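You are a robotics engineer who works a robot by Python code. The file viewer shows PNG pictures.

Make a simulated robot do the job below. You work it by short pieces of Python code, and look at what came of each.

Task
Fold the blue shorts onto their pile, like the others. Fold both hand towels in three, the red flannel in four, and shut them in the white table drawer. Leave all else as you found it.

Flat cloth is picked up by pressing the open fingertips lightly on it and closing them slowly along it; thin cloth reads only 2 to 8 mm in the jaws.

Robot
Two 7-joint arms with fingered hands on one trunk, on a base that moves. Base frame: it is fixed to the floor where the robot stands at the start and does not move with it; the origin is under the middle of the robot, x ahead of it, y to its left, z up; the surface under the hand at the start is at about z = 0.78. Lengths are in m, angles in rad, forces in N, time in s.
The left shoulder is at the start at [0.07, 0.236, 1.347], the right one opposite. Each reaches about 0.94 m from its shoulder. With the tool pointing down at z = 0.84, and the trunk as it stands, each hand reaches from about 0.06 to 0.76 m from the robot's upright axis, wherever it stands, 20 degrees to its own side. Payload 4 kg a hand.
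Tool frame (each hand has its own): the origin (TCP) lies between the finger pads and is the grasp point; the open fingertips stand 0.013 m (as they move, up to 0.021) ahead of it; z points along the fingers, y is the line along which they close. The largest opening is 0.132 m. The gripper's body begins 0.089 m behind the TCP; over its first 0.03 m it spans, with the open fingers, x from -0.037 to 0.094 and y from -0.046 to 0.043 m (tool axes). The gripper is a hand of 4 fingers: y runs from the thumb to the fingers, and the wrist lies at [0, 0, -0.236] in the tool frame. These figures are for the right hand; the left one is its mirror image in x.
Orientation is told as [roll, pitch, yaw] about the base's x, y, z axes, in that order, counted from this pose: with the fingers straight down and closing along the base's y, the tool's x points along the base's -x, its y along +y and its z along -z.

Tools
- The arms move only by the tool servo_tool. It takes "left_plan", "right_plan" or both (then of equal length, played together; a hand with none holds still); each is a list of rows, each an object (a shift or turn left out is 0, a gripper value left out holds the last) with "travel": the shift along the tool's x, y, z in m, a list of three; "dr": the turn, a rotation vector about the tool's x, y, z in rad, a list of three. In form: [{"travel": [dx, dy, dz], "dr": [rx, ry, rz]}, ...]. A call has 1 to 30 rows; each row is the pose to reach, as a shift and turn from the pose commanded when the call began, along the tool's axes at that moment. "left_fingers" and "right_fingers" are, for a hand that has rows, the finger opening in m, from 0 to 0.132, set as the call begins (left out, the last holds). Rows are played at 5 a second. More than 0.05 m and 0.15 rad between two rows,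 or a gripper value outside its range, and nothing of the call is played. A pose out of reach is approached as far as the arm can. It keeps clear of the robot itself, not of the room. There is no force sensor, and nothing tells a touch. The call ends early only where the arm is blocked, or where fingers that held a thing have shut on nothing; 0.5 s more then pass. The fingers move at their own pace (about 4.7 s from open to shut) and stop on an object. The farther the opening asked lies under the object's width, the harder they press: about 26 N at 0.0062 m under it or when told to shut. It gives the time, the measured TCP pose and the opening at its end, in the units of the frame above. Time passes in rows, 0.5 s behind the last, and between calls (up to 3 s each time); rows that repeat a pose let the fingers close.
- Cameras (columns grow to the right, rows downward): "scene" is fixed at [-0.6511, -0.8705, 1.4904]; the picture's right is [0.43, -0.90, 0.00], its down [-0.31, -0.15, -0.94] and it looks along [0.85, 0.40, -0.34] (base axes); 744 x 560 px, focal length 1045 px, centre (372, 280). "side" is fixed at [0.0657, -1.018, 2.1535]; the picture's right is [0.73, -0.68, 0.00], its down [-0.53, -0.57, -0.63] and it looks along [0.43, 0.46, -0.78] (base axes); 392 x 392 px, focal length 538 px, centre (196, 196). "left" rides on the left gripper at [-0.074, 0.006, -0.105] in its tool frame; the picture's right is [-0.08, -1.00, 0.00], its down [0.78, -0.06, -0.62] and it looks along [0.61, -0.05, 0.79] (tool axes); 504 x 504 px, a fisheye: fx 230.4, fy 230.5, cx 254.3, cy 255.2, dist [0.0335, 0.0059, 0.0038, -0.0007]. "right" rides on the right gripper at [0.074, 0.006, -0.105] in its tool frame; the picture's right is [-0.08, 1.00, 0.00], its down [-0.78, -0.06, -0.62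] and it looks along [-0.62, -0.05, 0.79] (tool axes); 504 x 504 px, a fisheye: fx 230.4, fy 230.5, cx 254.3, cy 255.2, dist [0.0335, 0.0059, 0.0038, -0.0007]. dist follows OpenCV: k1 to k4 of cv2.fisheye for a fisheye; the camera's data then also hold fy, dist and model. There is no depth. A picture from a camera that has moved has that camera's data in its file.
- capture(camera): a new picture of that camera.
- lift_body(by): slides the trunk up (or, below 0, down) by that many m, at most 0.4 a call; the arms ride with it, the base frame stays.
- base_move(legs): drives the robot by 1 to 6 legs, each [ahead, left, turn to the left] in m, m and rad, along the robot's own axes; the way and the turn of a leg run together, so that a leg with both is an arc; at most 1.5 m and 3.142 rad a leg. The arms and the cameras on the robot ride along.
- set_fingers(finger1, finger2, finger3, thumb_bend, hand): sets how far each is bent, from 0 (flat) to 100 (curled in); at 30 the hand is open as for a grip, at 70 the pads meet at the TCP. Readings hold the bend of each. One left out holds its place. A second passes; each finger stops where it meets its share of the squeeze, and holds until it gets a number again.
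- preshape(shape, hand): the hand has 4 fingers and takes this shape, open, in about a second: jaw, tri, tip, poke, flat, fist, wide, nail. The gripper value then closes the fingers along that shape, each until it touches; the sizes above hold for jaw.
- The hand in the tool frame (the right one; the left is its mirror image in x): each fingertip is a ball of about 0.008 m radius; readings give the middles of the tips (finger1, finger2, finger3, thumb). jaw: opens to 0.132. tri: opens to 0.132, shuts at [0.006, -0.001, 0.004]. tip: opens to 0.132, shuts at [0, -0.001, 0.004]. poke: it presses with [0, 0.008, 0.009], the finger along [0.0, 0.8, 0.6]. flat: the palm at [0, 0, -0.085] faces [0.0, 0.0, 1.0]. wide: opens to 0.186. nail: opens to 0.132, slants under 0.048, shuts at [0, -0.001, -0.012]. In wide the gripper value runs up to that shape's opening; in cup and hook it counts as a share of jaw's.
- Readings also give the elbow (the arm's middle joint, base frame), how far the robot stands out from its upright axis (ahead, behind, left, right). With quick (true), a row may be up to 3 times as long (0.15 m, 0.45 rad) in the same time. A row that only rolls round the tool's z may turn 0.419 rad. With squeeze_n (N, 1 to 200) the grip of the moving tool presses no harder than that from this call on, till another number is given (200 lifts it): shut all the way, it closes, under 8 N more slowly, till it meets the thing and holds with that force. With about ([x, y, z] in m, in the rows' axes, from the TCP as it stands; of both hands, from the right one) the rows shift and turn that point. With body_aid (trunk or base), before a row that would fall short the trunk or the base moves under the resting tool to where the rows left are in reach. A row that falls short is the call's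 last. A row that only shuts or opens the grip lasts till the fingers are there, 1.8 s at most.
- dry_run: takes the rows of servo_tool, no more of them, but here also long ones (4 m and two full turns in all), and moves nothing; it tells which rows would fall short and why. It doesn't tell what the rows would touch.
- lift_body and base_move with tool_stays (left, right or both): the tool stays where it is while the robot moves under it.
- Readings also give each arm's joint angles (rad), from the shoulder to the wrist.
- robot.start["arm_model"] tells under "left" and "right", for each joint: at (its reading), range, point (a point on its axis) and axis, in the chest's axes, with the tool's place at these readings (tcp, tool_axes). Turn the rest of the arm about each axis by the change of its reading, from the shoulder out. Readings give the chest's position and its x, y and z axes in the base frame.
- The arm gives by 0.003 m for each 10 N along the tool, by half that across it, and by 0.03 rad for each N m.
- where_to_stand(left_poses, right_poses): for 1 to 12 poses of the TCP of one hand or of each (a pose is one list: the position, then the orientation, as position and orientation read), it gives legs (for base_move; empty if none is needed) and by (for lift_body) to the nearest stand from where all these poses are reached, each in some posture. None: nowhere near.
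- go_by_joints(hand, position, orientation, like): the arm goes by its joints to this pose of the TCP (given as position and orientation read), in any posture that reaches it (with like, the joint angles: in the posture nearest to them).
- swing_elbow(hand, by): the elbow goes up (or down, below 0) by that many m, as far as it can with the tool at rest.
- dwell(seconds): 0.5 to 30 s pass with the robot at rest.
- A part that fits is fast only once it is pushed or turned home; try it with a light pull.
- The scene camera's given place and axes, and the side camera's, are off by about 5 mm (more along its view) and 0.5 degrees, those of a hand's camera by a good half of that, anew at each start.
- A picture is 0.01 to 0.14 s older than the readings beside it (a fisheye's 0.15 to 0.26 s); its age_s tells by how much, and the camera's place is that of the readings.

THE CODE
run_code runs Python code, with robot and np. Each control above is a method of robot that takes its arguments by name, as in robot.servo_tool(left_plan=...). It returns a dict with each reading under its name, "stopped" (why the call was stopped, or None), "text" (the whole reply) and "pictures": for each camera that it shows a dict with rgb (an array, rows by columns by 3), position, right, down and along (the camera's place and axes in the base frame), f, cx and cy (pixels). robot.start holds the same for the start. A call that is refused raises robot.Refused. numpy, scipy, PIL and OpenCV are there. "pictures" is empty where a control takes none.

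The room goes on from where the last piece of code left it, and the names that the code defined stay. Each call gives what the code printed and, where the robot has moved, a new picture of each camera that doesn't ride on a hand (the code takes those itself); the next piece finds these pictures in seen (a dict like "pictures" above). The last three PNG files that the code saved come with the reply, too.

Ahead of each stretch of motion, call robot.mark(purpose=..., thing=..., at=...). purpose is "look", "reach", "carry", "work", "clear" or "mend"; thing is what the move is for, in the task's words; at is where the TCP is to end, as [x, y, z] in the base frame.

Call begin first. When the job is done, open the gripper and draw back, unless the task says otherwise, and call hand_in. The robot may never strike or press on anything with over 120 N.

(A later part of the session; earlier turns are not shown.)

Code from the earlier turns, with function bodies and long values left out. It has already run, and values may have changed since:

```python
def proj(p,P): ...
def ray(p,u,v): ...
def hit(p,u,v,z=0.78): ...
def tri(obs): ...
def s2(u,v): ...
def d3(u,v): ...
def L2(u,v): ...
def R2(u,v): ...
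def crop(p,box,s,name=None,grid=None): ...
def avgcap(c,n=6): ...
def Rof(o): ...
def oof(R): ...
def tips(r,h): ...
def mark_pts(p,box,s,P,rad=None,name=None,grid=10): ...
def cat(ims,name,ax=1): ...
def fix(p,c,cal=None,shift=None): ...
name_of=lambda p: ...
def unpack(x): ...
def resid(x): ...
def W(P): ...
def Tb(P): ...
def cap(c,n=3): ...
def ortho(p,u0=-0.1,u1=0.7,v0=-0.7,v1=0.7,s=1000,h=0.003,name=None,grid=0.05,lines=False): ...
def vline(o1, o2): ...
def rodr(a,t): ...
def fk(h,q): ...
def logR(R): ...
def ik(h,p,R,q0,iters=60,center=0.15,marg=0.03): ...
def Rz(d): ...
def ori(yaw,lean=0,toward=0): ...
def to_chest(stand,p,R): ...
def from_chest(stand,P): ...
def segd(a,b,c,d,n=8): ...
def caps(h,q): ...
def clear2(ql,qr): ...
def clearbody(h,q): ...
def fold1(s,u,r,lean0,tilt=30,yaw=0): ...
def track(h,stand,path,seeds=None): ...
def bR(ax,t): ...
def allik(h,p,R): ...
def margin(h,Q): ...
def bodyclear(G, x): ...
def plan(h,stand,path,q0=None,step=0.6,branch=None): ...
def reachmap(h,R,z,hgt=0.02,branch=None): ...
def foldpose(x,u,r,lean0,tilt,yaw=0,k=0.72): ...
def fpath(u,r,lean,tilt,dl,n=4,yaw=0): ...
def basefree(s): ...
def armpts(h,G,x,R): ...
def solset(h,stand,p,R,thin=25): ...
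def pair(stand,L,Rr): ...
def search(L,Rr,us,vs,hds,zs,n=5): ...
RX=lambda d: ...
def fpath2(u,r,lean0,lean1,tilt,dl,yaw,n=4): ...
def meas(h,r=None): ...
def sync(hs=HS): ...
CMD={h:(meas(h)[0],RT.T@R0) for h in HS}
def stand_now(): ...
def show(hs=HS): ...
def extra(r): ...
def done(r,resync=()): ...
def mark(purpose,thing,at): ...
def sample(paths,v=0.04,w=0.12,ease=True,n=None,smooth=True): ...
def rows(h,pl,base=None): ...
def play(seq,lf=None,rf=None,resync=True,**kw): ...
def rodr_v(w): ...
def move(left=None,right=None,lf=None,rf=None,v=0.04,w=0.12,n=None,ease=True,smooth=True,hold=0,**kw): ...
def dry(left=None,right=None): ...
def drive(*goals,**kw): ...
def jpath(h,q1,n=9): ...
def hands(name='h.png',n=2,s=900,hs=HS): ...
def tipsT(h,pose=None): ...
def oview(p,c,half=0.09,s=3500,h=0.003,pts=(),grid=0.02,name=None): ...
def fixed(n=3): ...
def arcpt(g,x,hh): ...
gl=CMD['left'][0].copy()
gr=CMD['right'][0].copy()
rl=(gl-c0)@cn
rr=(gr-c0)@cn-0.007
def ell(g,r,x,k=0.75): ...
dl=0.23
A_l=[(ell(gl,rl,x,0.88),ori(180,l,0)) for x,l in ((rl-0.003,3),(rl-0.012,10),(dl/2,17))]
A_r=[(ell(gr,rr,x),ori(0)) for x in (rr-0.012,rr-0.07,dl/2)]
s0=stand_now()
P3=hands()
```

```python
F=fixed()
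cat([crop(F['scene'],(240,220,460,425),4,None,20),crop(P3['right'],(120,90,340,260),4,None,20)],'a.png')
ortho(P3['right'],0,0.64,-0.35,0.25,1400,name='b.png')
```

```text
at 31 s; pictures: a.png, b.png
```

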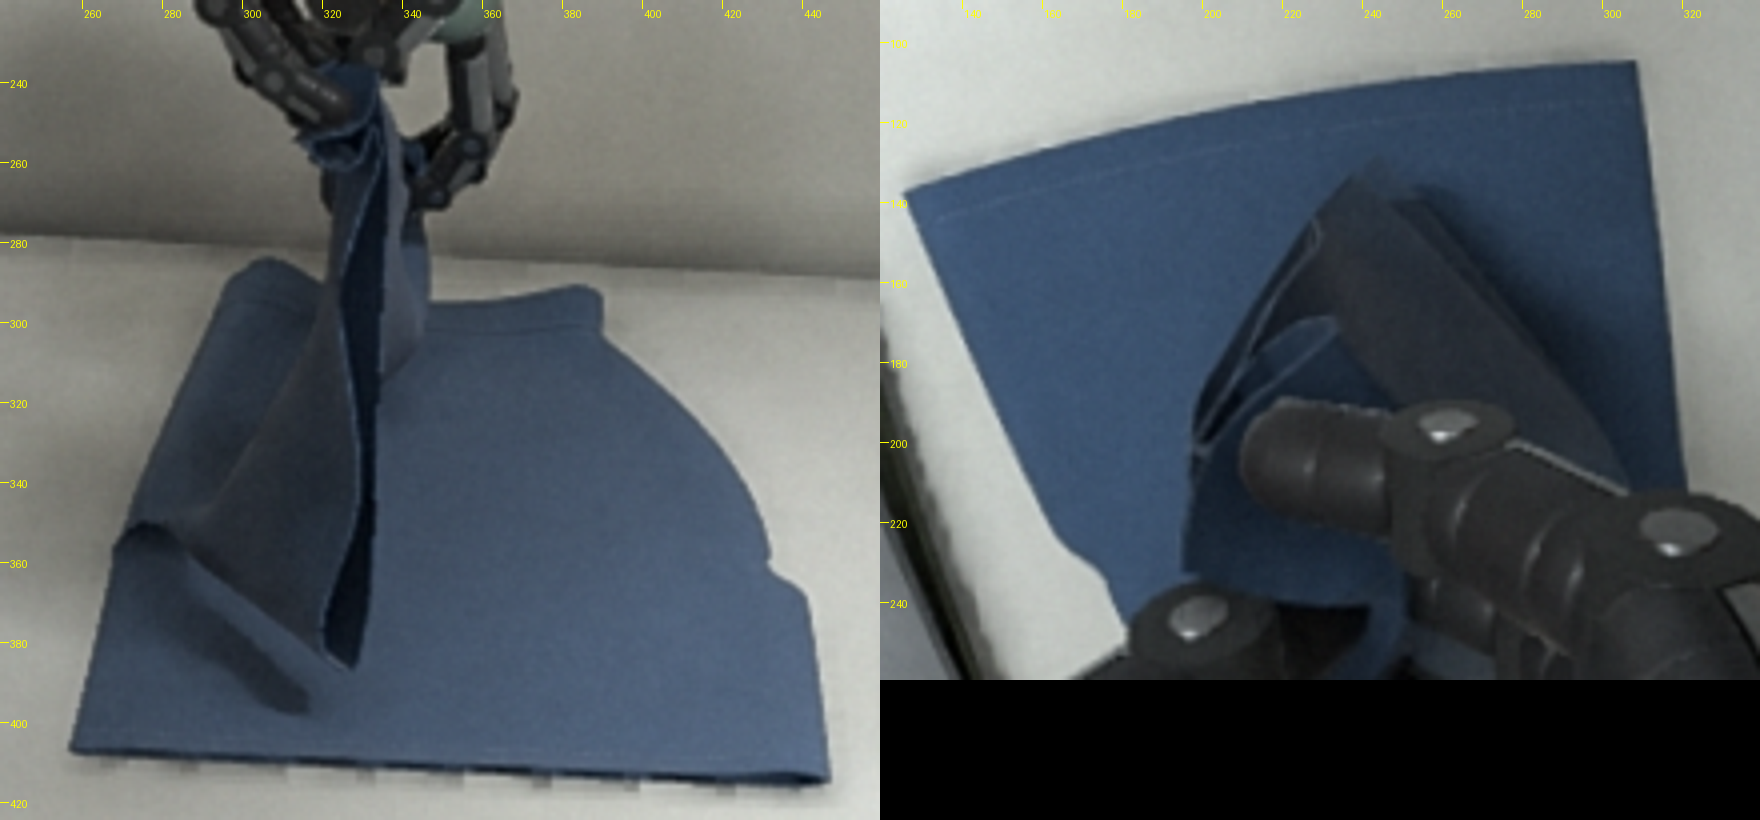

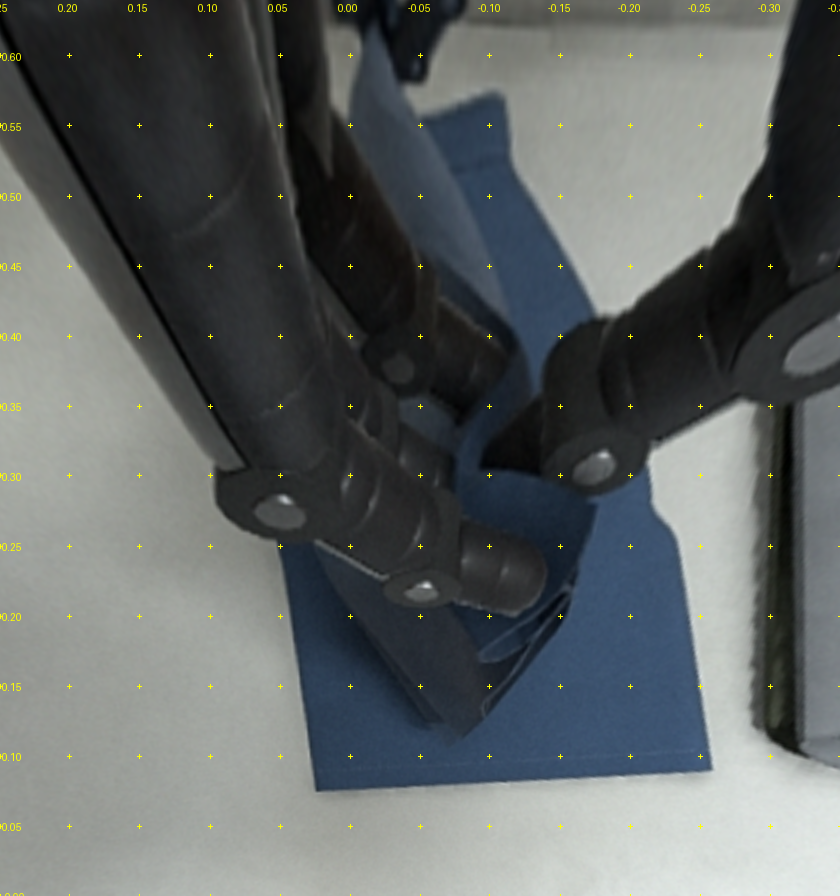

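```python
print(Tb(tri([(F['scene'],328,386.5),(P3['right'],243,129)])[0]))
def P_l(x,h): return arcpt(gl,x,h)
def P_r(x,h): return arcpt(gr,x,h)
B_l=[(P_l(-0.07,0.122),ori(180,17,0)),(P_l(-0.035,0.135),ori(180,17,0)),(P_l(-0.05,0.125),ori(180,17,0)),(P_l(-0.085,0.095),RX(6)@ori(180,18,0)),(P_l(-0.12,0.06),RX(12)@ori(180,18,0)),(P_l(-0.135,0.04),RX(15)@ori(180,18,0))]
B_r=[(P_r(-0.06,0.252),RX(6)@ori(0)),(P_r(-0.012,0.248),RX(12)@ori(0)),(P_r(-0.035,0.222),RX(15)@ori(0)),(P_r(-0.11,0.172),RX(22)@ori(0)),(P_r(-0.2,0.10),RX(28)@ori(0)),(P_r(-0.247,0.05),RX(30)@ori(0))]
print([round(np.linalg.norm(a[0]-b[0]),3) for a,b in zip(B_l,B_r)],[b[0] for b in B_r])
dry(left=B_l,right=B_r);
```

```text
[ 0.1045 -0.0742  0.0318]
[0.395, 0.39, 0.385, 0.381, 0.383, 0.389] [array([ 0.1268, -0.0037,  0.252 ]), array([0.1238, 0.0442, 0.248 ]), array([0.1253, 0.0213, 0.222 ]), array([ 0.13  , -0.0536,  0.172 ]), array([ 0.1357, -0.1434,  0.1   ]), array([ 0.1387, -0.1903,  0.05  ])]
NOTE: every row is in reach | left fingertips at the last pose, as now bent (base frame): [[0.953, -0.078, 0.811], [0.979, -0.086, 0.812], [0.996, -0.071, 0.825], [0.972, -0.068, 0.82]] | right fingertips at the last pose, as now bent (base frame): [[0.643, -0.326, 0.826], [0.66, -0.304, 0.828], [0.685, -0.306, 0.826], [0.665, -0.321, 0.823]]
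at 31 s; pictures: scene, side
```

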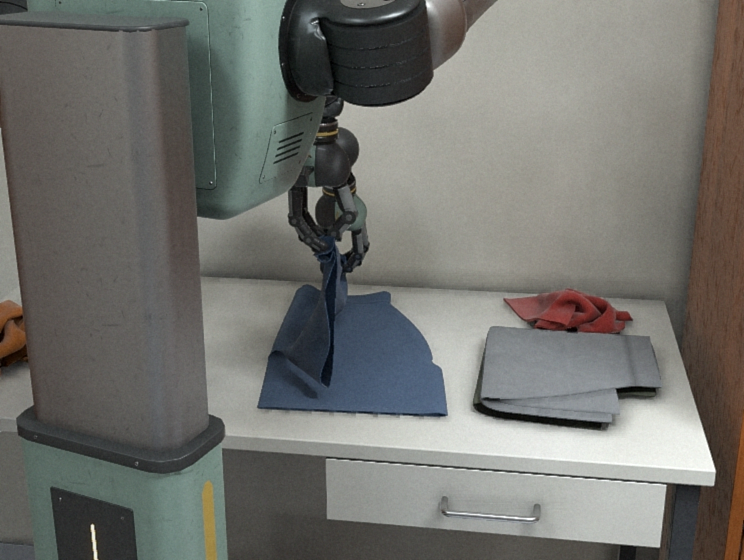

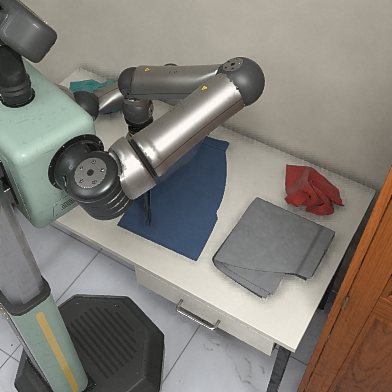

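```python
B_r[1]=(P_r(-0.006,0.242),RX(12)@ori(0)); B_r[2]=(P_r(-0.03,0.215),RX(15)@ori(0)); B_r[3]=(P_r(-0.085,0.182),RX(20)@ori(0))
B_l[3]=(P_l(-0.075,0.108),RX(4)@ori(180,18,0))
mark('work','blue shorts',ell(gl,rl,-rl))
r=move(left=B_l[:4],right=B_r[:4],v=0.018)
show(); P3=hands()
```

```text
NOTE: left joints allow a turn about the tool's z of: [3.316, -5.236] | right joints allow a turn about the tool's z of: [1.571, -4.538]
left p [0.4988 0.0066 0.1077] err [-0.0002  0.0005 -0.0001] aerr 0.004 w 0.0 q [ 0.56  0.04 -0.24  1.3  -1.07 -1.62 -0.02] elb [0.18 0.21 0.29]
right p [ 0.1283 -0.027   0.1818] err [-0.      0.0005 -0.0001] aerr 0.002 w 0.0014 q [ 1.62  0.43 -1.98  2.3  -0.89 -0.2   1.46] elb [ 0.12 -0.4   0.57]
stand [ -0.161   0.053 -16.729   1.348] t 34.5
at 35 s; pictures: scene, side, h.png
```

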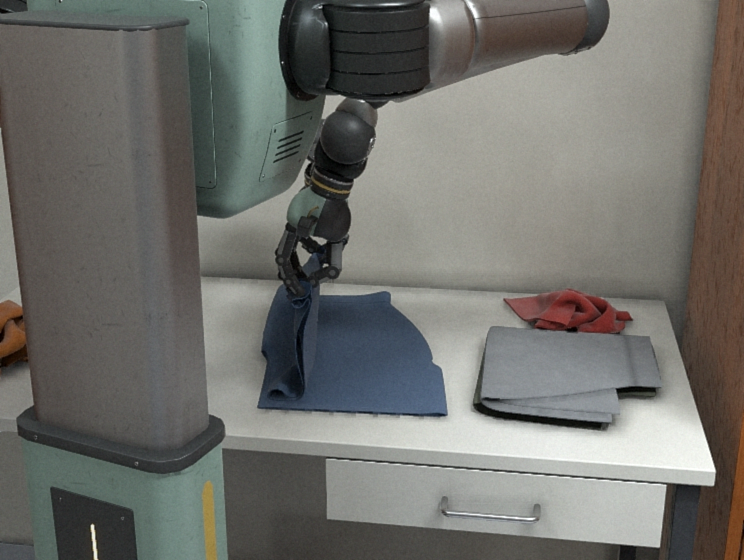

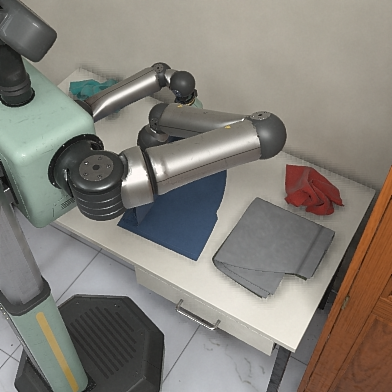

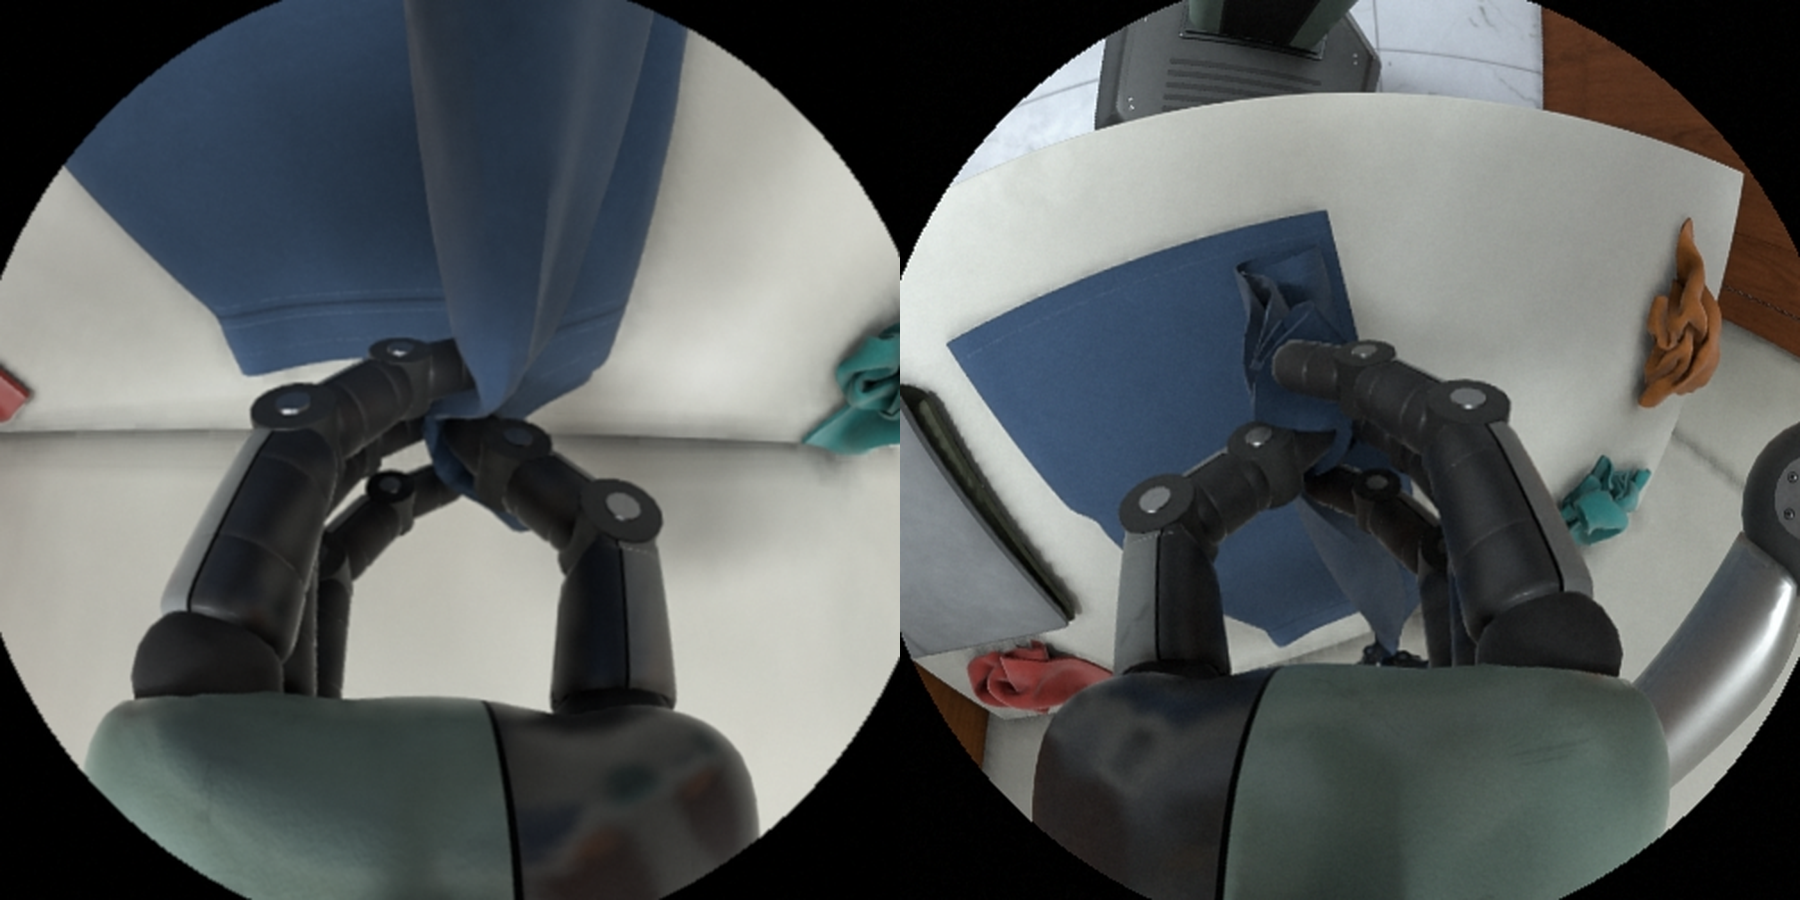

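```python
C_l=[(P_l(-0.105,0.08),RX(8)@ori(180,18,0)),(P_l(-0.128,0.05),RX(13)@ori(180,18,0)),(P_l(-0.138,0.034),RX(15)@ori(180,18,0))]
C_r=[(P_r(-0.15,0.13)+[-0.003,0,0],RX(25)@ori(0)),(P_r(-0.215,0.075)+[-0.005,0,0],RX(29)@ori(0)),(P_r(-0.255,0.036)+[-0.006,0,0],RX(30)@ori(0))]
r=move(left=C_l,right=C_r,v=0.02)
show(); P3=hands(); F=fixed()
cat([ortho(F['side'],0,0.64,-0.35,0.25,1300,h=0.006),ortho(F['scene'],0,0.64,-0.35,0.25,1300,h=0.006)],'a.png')
```

```text
NOTE: left joints allow a turn about the tool's z of: [3.665, -3.316] | right joints allow a turn about the tool's z of: [2.443, -3.665]
left p [ 0.5019 -0.0605  0.0343] err [-0.0005 -0.0008  0.0001] aerr 0.005 w 0.0 q [ 0.83 -0.04 -0.79  0.75 -0.68 -1.38 -0.02] elb [0.22 0.15 0.35]
right p [ 0.1367 -0.1972  0.0369] err [0.0011 0.0003 0.0003] aerr 0.009 w 0.0 q [ 1.33  0.92 -2.15  1.92 -0.56  0.05  0.55] elb [-0.02 -0.5   0.49]
stand [ -0.161   0.053 -16.729   1.346] t 38.0
at 38 s; pictures: scene, side, h.png, a.png
```

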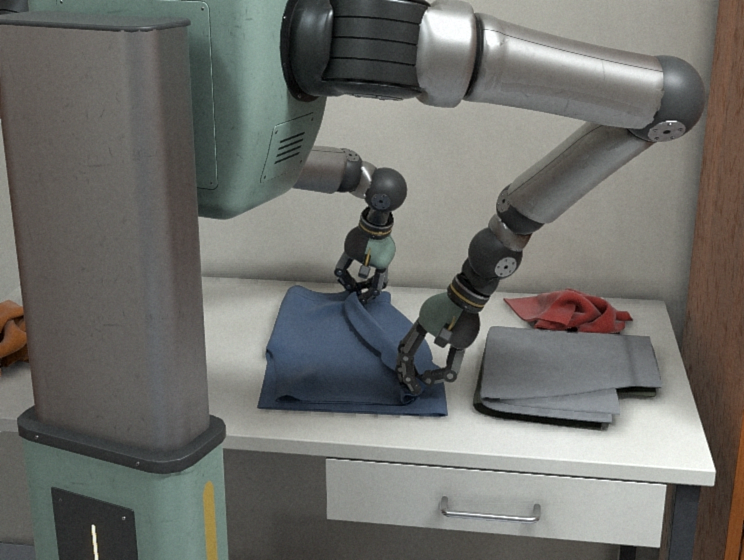

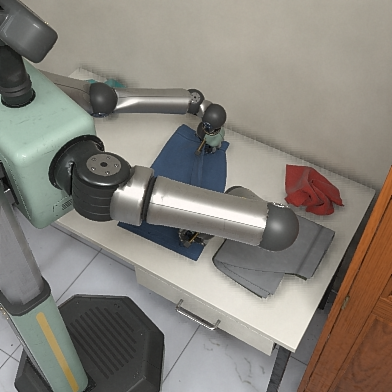

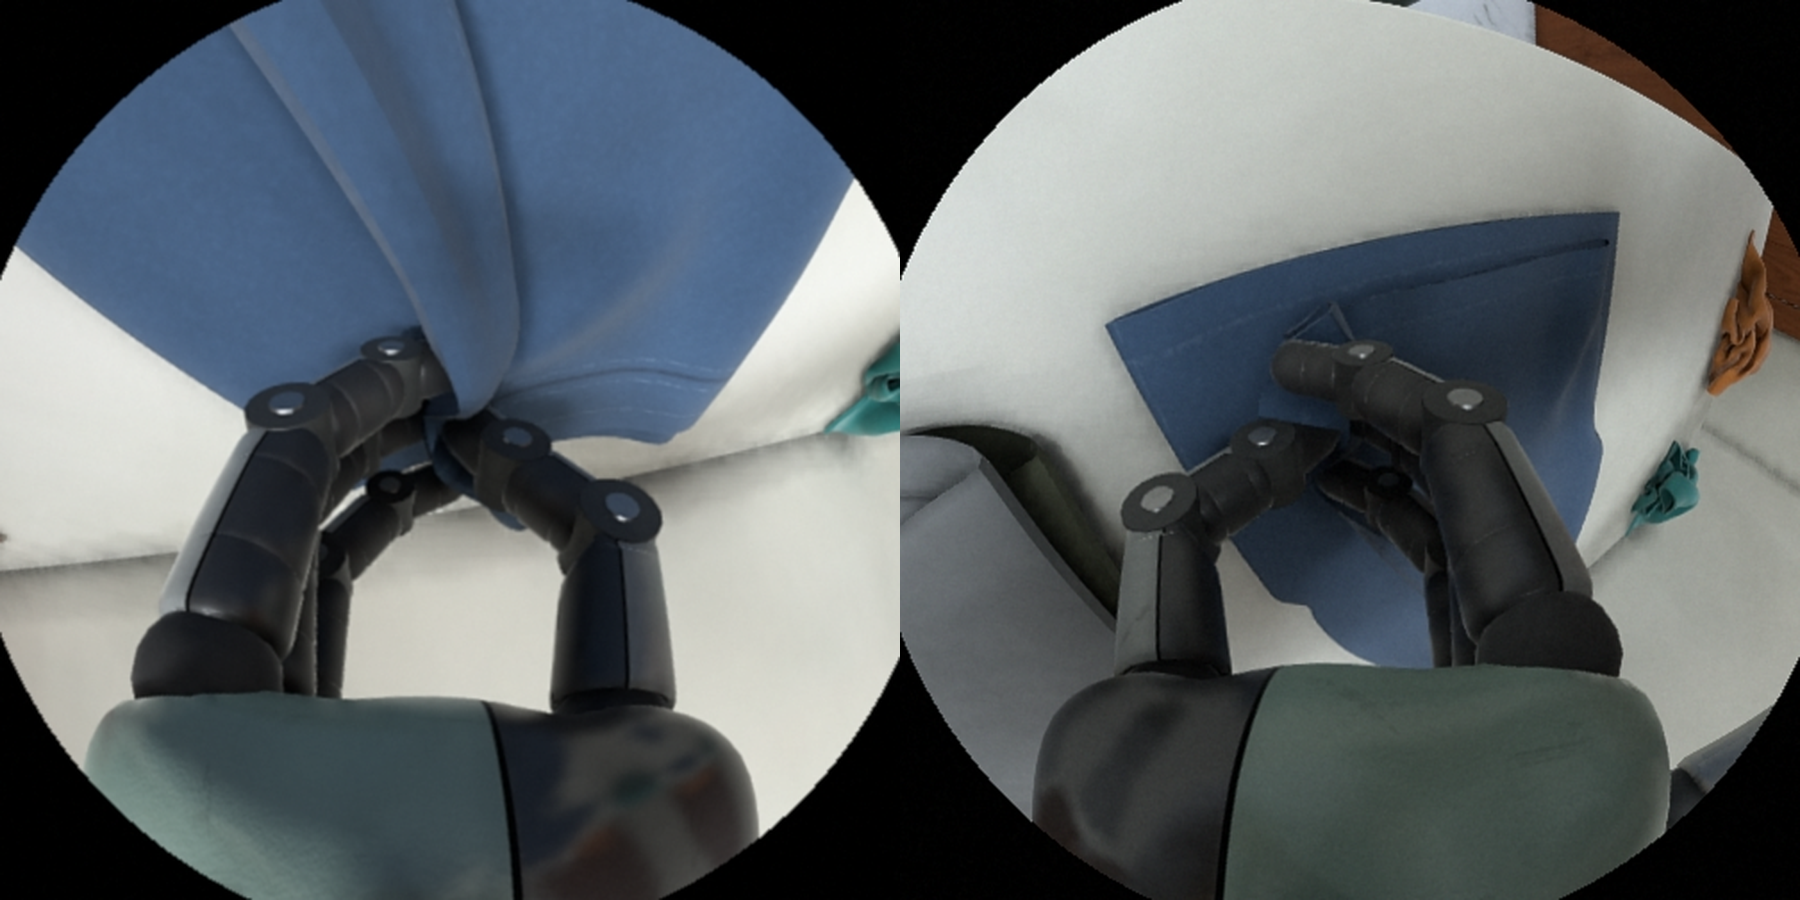

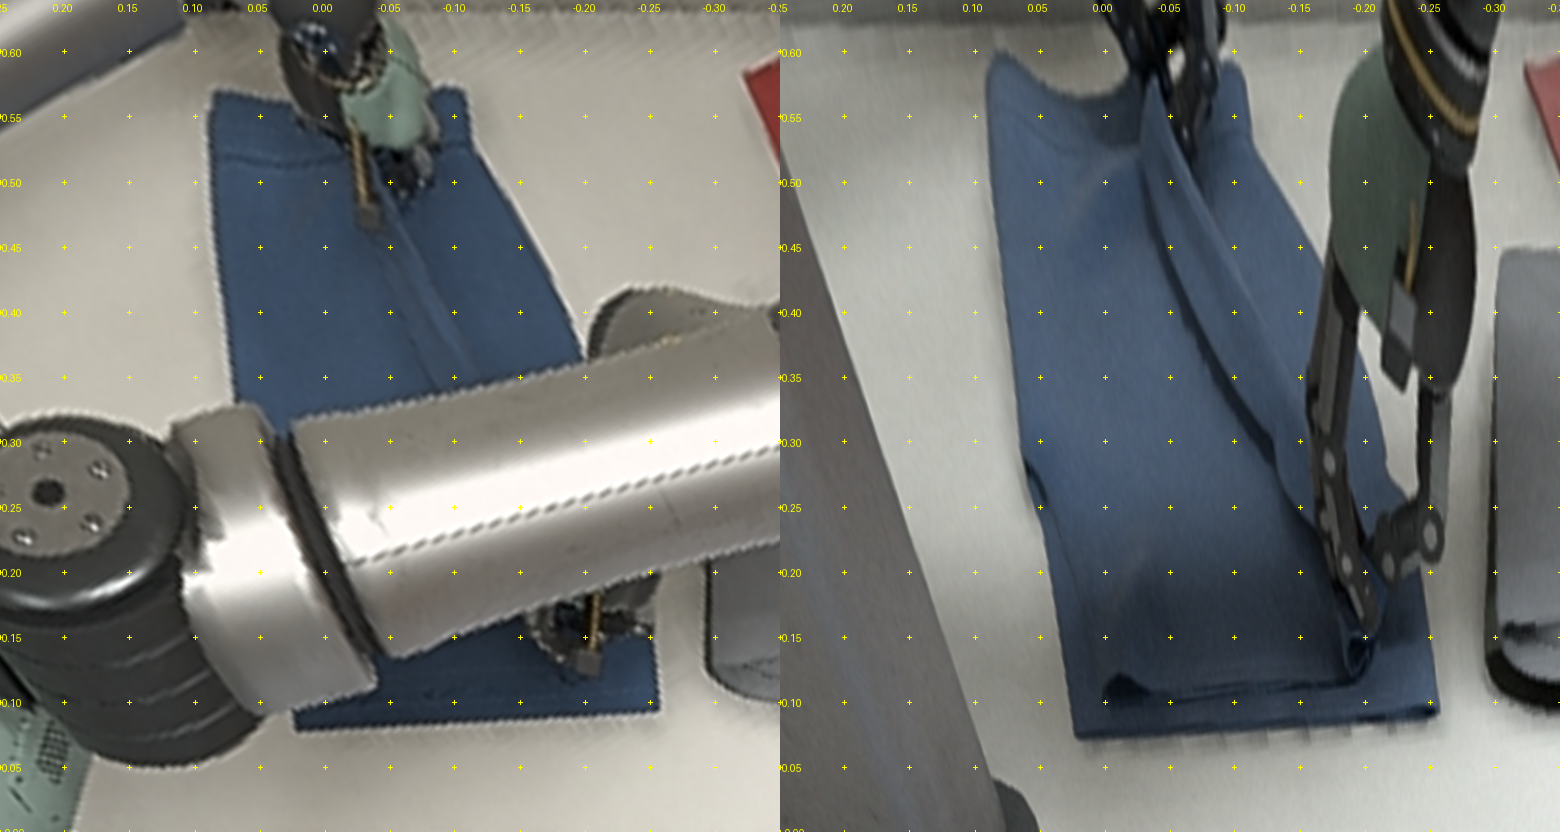

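```python
pl=CMD['left'][0].copy(); pr=CMD['right'][0].copy()
oL=RX(-5)@ori(180,8,0); oR=RX(-4)@ori(0)
D_l=[(np.array([pl[0]+0.001,pl[1]-0.004,0.027]),oL)]; D_r=[(np.array([pr[0],pr[1]-0.006,0.024]),oR)]
E_l=[(D_l[0][0]+[0.003,-0.045,0],oL),(D_l[0][0]+[0.004,-0.075,0.004],oL),(D_l[0][0]+[-0.01,-0.085,0.05],RX(-5)@ori(180,14,0))]
E_r=[(D_r[0][0]+[0.003,-0.04,0],oR),(D_r[0][0]+[0.004,-0.062,0.006],oR),(D_r[0][0]+[0.01,-0.066,0.055],oR)]
dry(left=D_l+E_l,right=D_r+E_r)
print([p for p,R in E_l+E_r])
```

```text
NOTE: every row is in reach | left fingertips at the last pose, as now bent (base frame): [[0.971, -0.174, 0.849], [0.997, -0.18, 0.852], [1.014, -0.162, 0.86], [0.991, -0.162, 0.854]] | right fingertips at the last pose, as now bent (base frame): [[0.671, -0.405, 0.861], [0.688, -0.382, 0.851], [0.713, -0.385, 0.856], [0.692, -0.397, 0.859]]
[array([ 0.5064, -0.1088,  0.027 ]), array([ 0.5074, -0.1388,  0.031 ]), array([ 0.4934, -0.1488,  0.077 ]), array([ 0.1387, -0.2435,  0.024 ]), array([ 0.1397, -0.2655,  0.03  ]), array([ 0.1457, -0.2695,  0.079 ])]
at 38 s; pictures: scene, side
```

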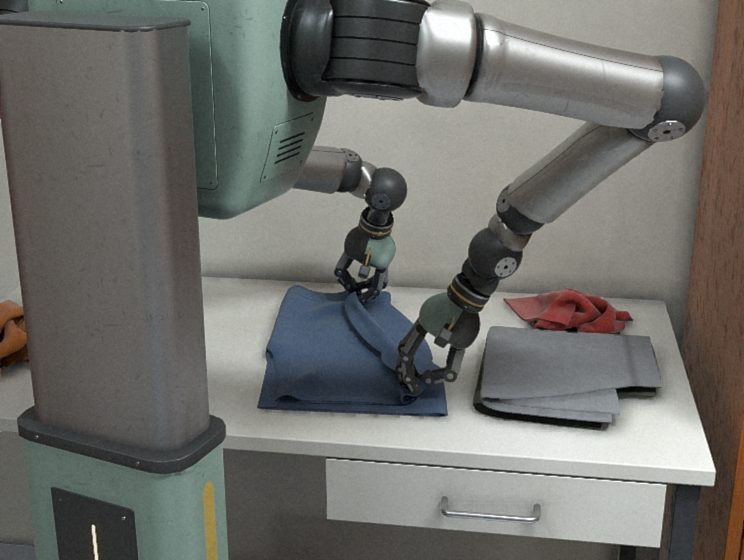

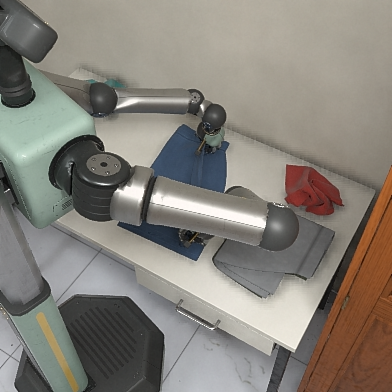

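```python
mark('work','blue shorts',E_l[1][0])
r=move(left=D_l,right=D_r,v=0.02,w=0.14,ease=False,resync=False)
E_l=[(D_l[0][0]+[0.0,-0.006,0],oL),(D_l[0][0]+[0.001,-0.016,0],oL),(D_l[0][0]+[0.002,-0.04,0],oL)]
E_r=[(D_r[0][0]+[0.0,-0.006,0],oR),(D_r[0][0]+[0.001,-0.016,0],oR),(D_r[0][0]+[0.002,-0.036,0],oR)]
r=move(left=E_l,right=E_r,n=8,lf=0.03,rf=0.03,resync=False)
show(); P3=hands()
```

```text
NOTE: left joints allow a turn about the tool's z of: [4.538, -3.142] | right joints allow a turn about the tool's z of: [1.92, -4.189]
NOTE: left joints allow a turn about the tool's z of: [3.316, -2.443] | right joints allow a turn about the tool's z of: [2.094, -4.189]
left p [ 0.5076 -0.1023  0.0274] err [0.0022 0.0015 0.0004] aerr 0.008 w 0.031 q [ 0.85 -0.07 -0.49  0.62 -0.74 -1.14 -0.14] elb [0.23 0.14 0.36]
right p [ 0.1337 -0.2398  0.0236] err [-0.004  -0.0004 -0.0004] aerr 0.005 w 0.031 q [ 1.38  0.62 -2.16  1.99 -1.04 -0.45  1.03] elb [ 0.06 -0.45  0.49]
stand [ -0.161   0.053 -16.729   1.345] t 41.7
at 42 s; pictures: scene, side, h.png
```

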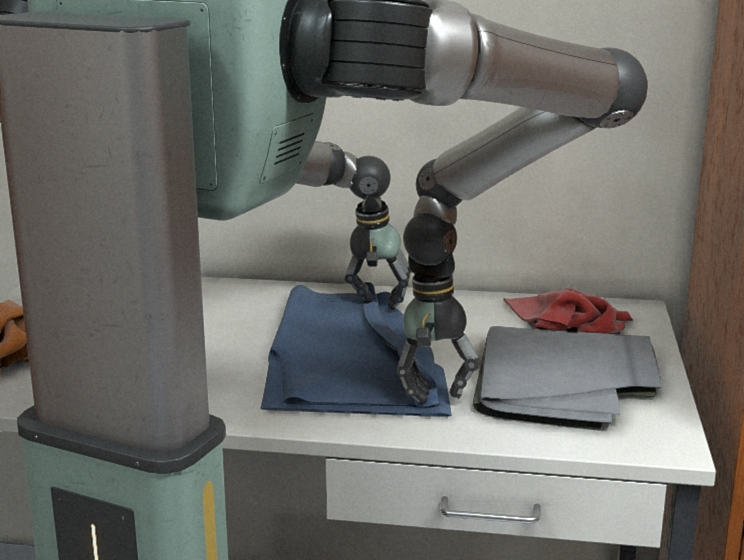

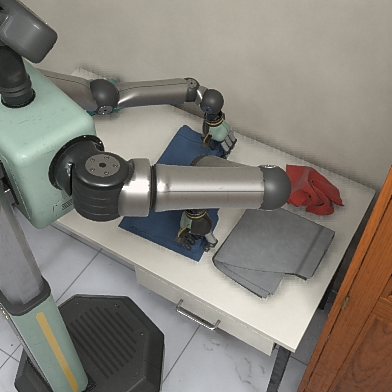

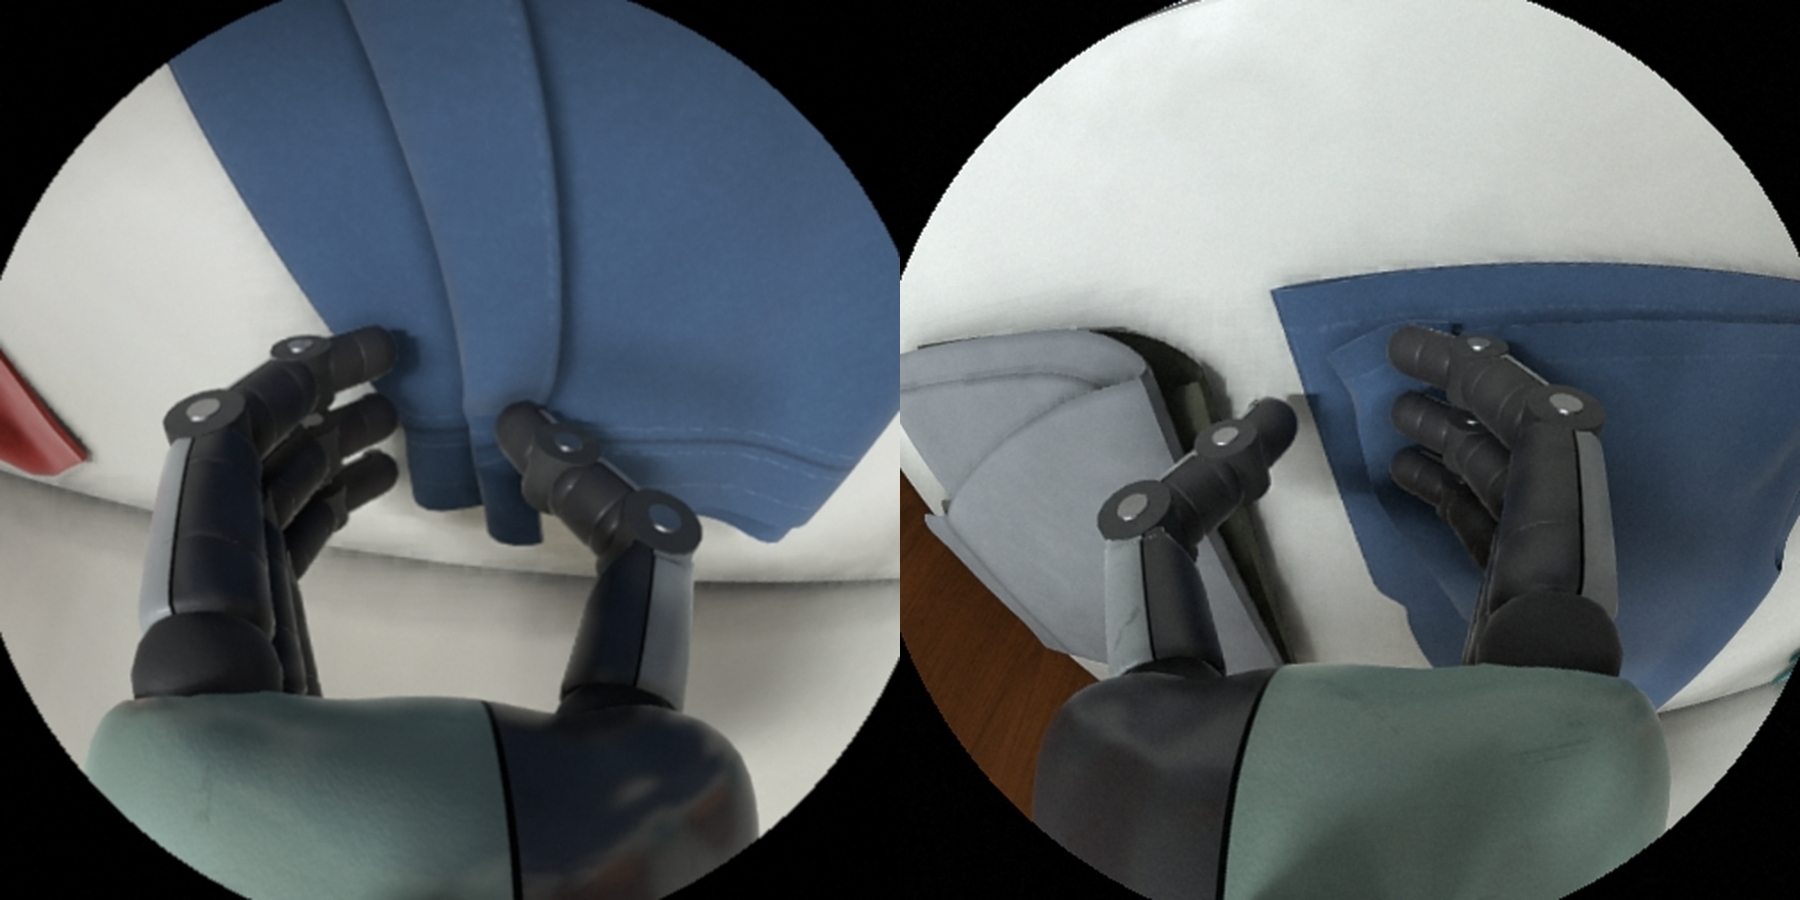

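```python
pl=CMD['left'][0].copy(); pr=CMD['right'][0].copy()
E_l=[(pl+[0.001,-0.02,0],oL),(pl+[0.001,-0.042,0.003],oL),(pl+[-0.004,-0.058,0.022],RX(-5)@ori(180,11,0)),(pl+[-0.015,-0.06,0.055],RX(-5)@ori(180,14,0))]
E_r=[(pr+[0.002,-0.01,0],oR),(pr+[0.004,-0.02,0.003],oR),(pr+[0.008,-0.032,0.025],oR),(pr+[0.015,-0.032,0.06],oR)]
r=move(left=E_l,right=E_r,v=0.012)
show(); P3=hands()
```

```text
NOTE: left joints allow a turn about the tool's z of: [4.538, -2.094] | right joints allow a turn about the tool's z of: [2.094, -4.014]
left p [ 0.4917 -0.1609  0.0817] err [ 0.0004  0.0009 -0.0001] aerr 0.005 w 0.0312 q [ 0.83 -0.12 -0.57  0.8  -0.76 -1.25  0.01] elb [0.22 0.13 0.36]
right p [ 0.1494 -0.272   0.0838] err [-0.001  -0.0002 -0.0001] aerr 0.004 w 0.031 q [ 1.51  0.73 -2.11  2.07 -1.14 -0.35  1.01] elb [ 0.04 -0.47  0.53]
stand [ -0.161   0.053 -16.729   1.346] t 45.3
at 45 s; pictures: scene, side, h.png
```

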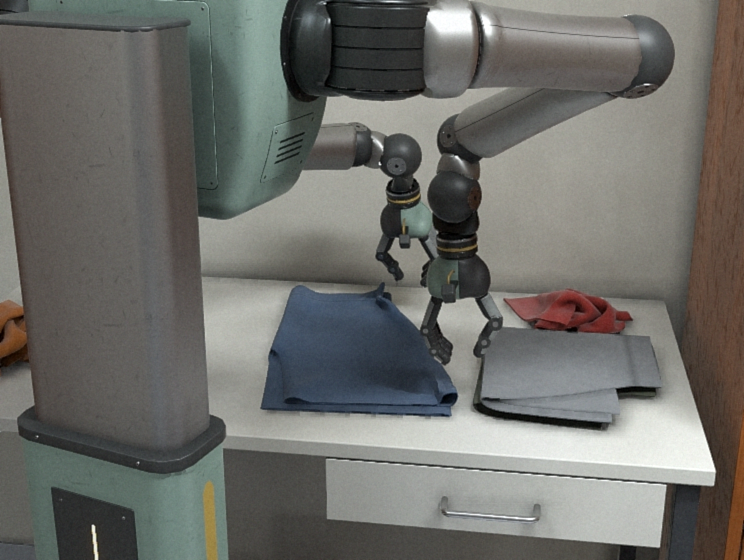

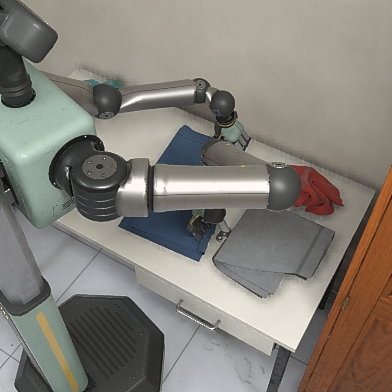

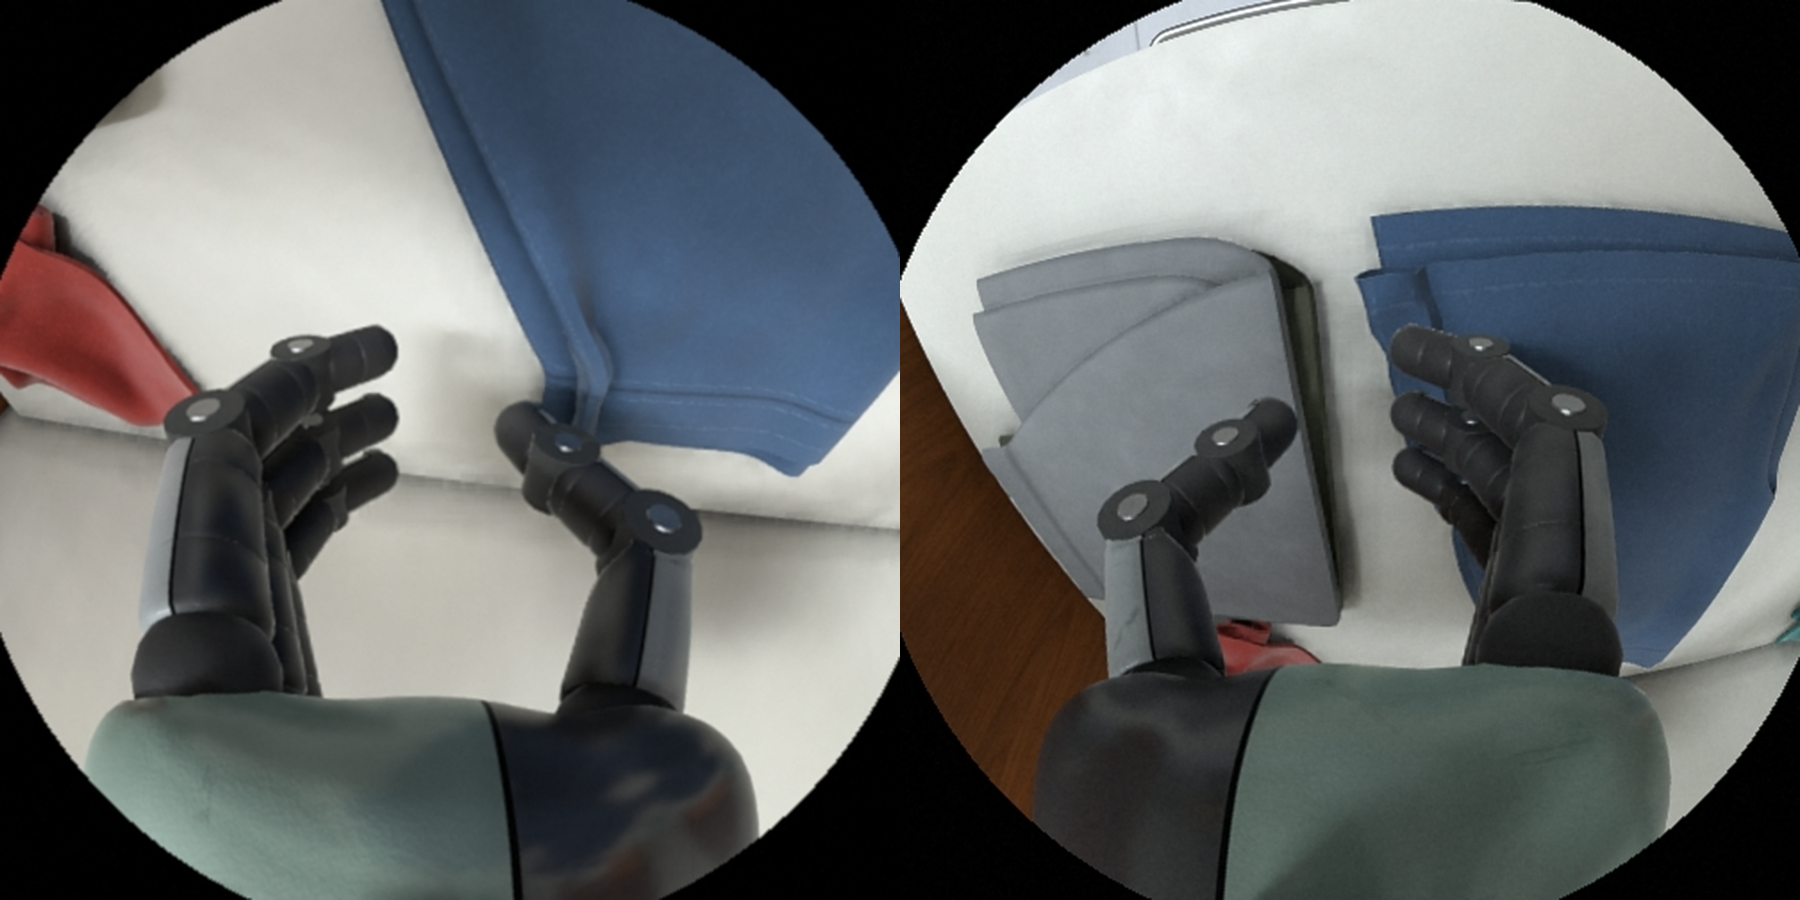

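```python
F=fixed()
crop(F['scene'],(250,270,480,425),7,'a.png',20)
cat([ortho(P3['left'],0.25,0.62,-0.25,0.15,2200,h=0.006),ortho(P3['right'],0.03,0.4,-0.32,0.08,2200,h=0.006)],'b.png')
```

```text
at 45 s; pictures: a.png, b.png
```

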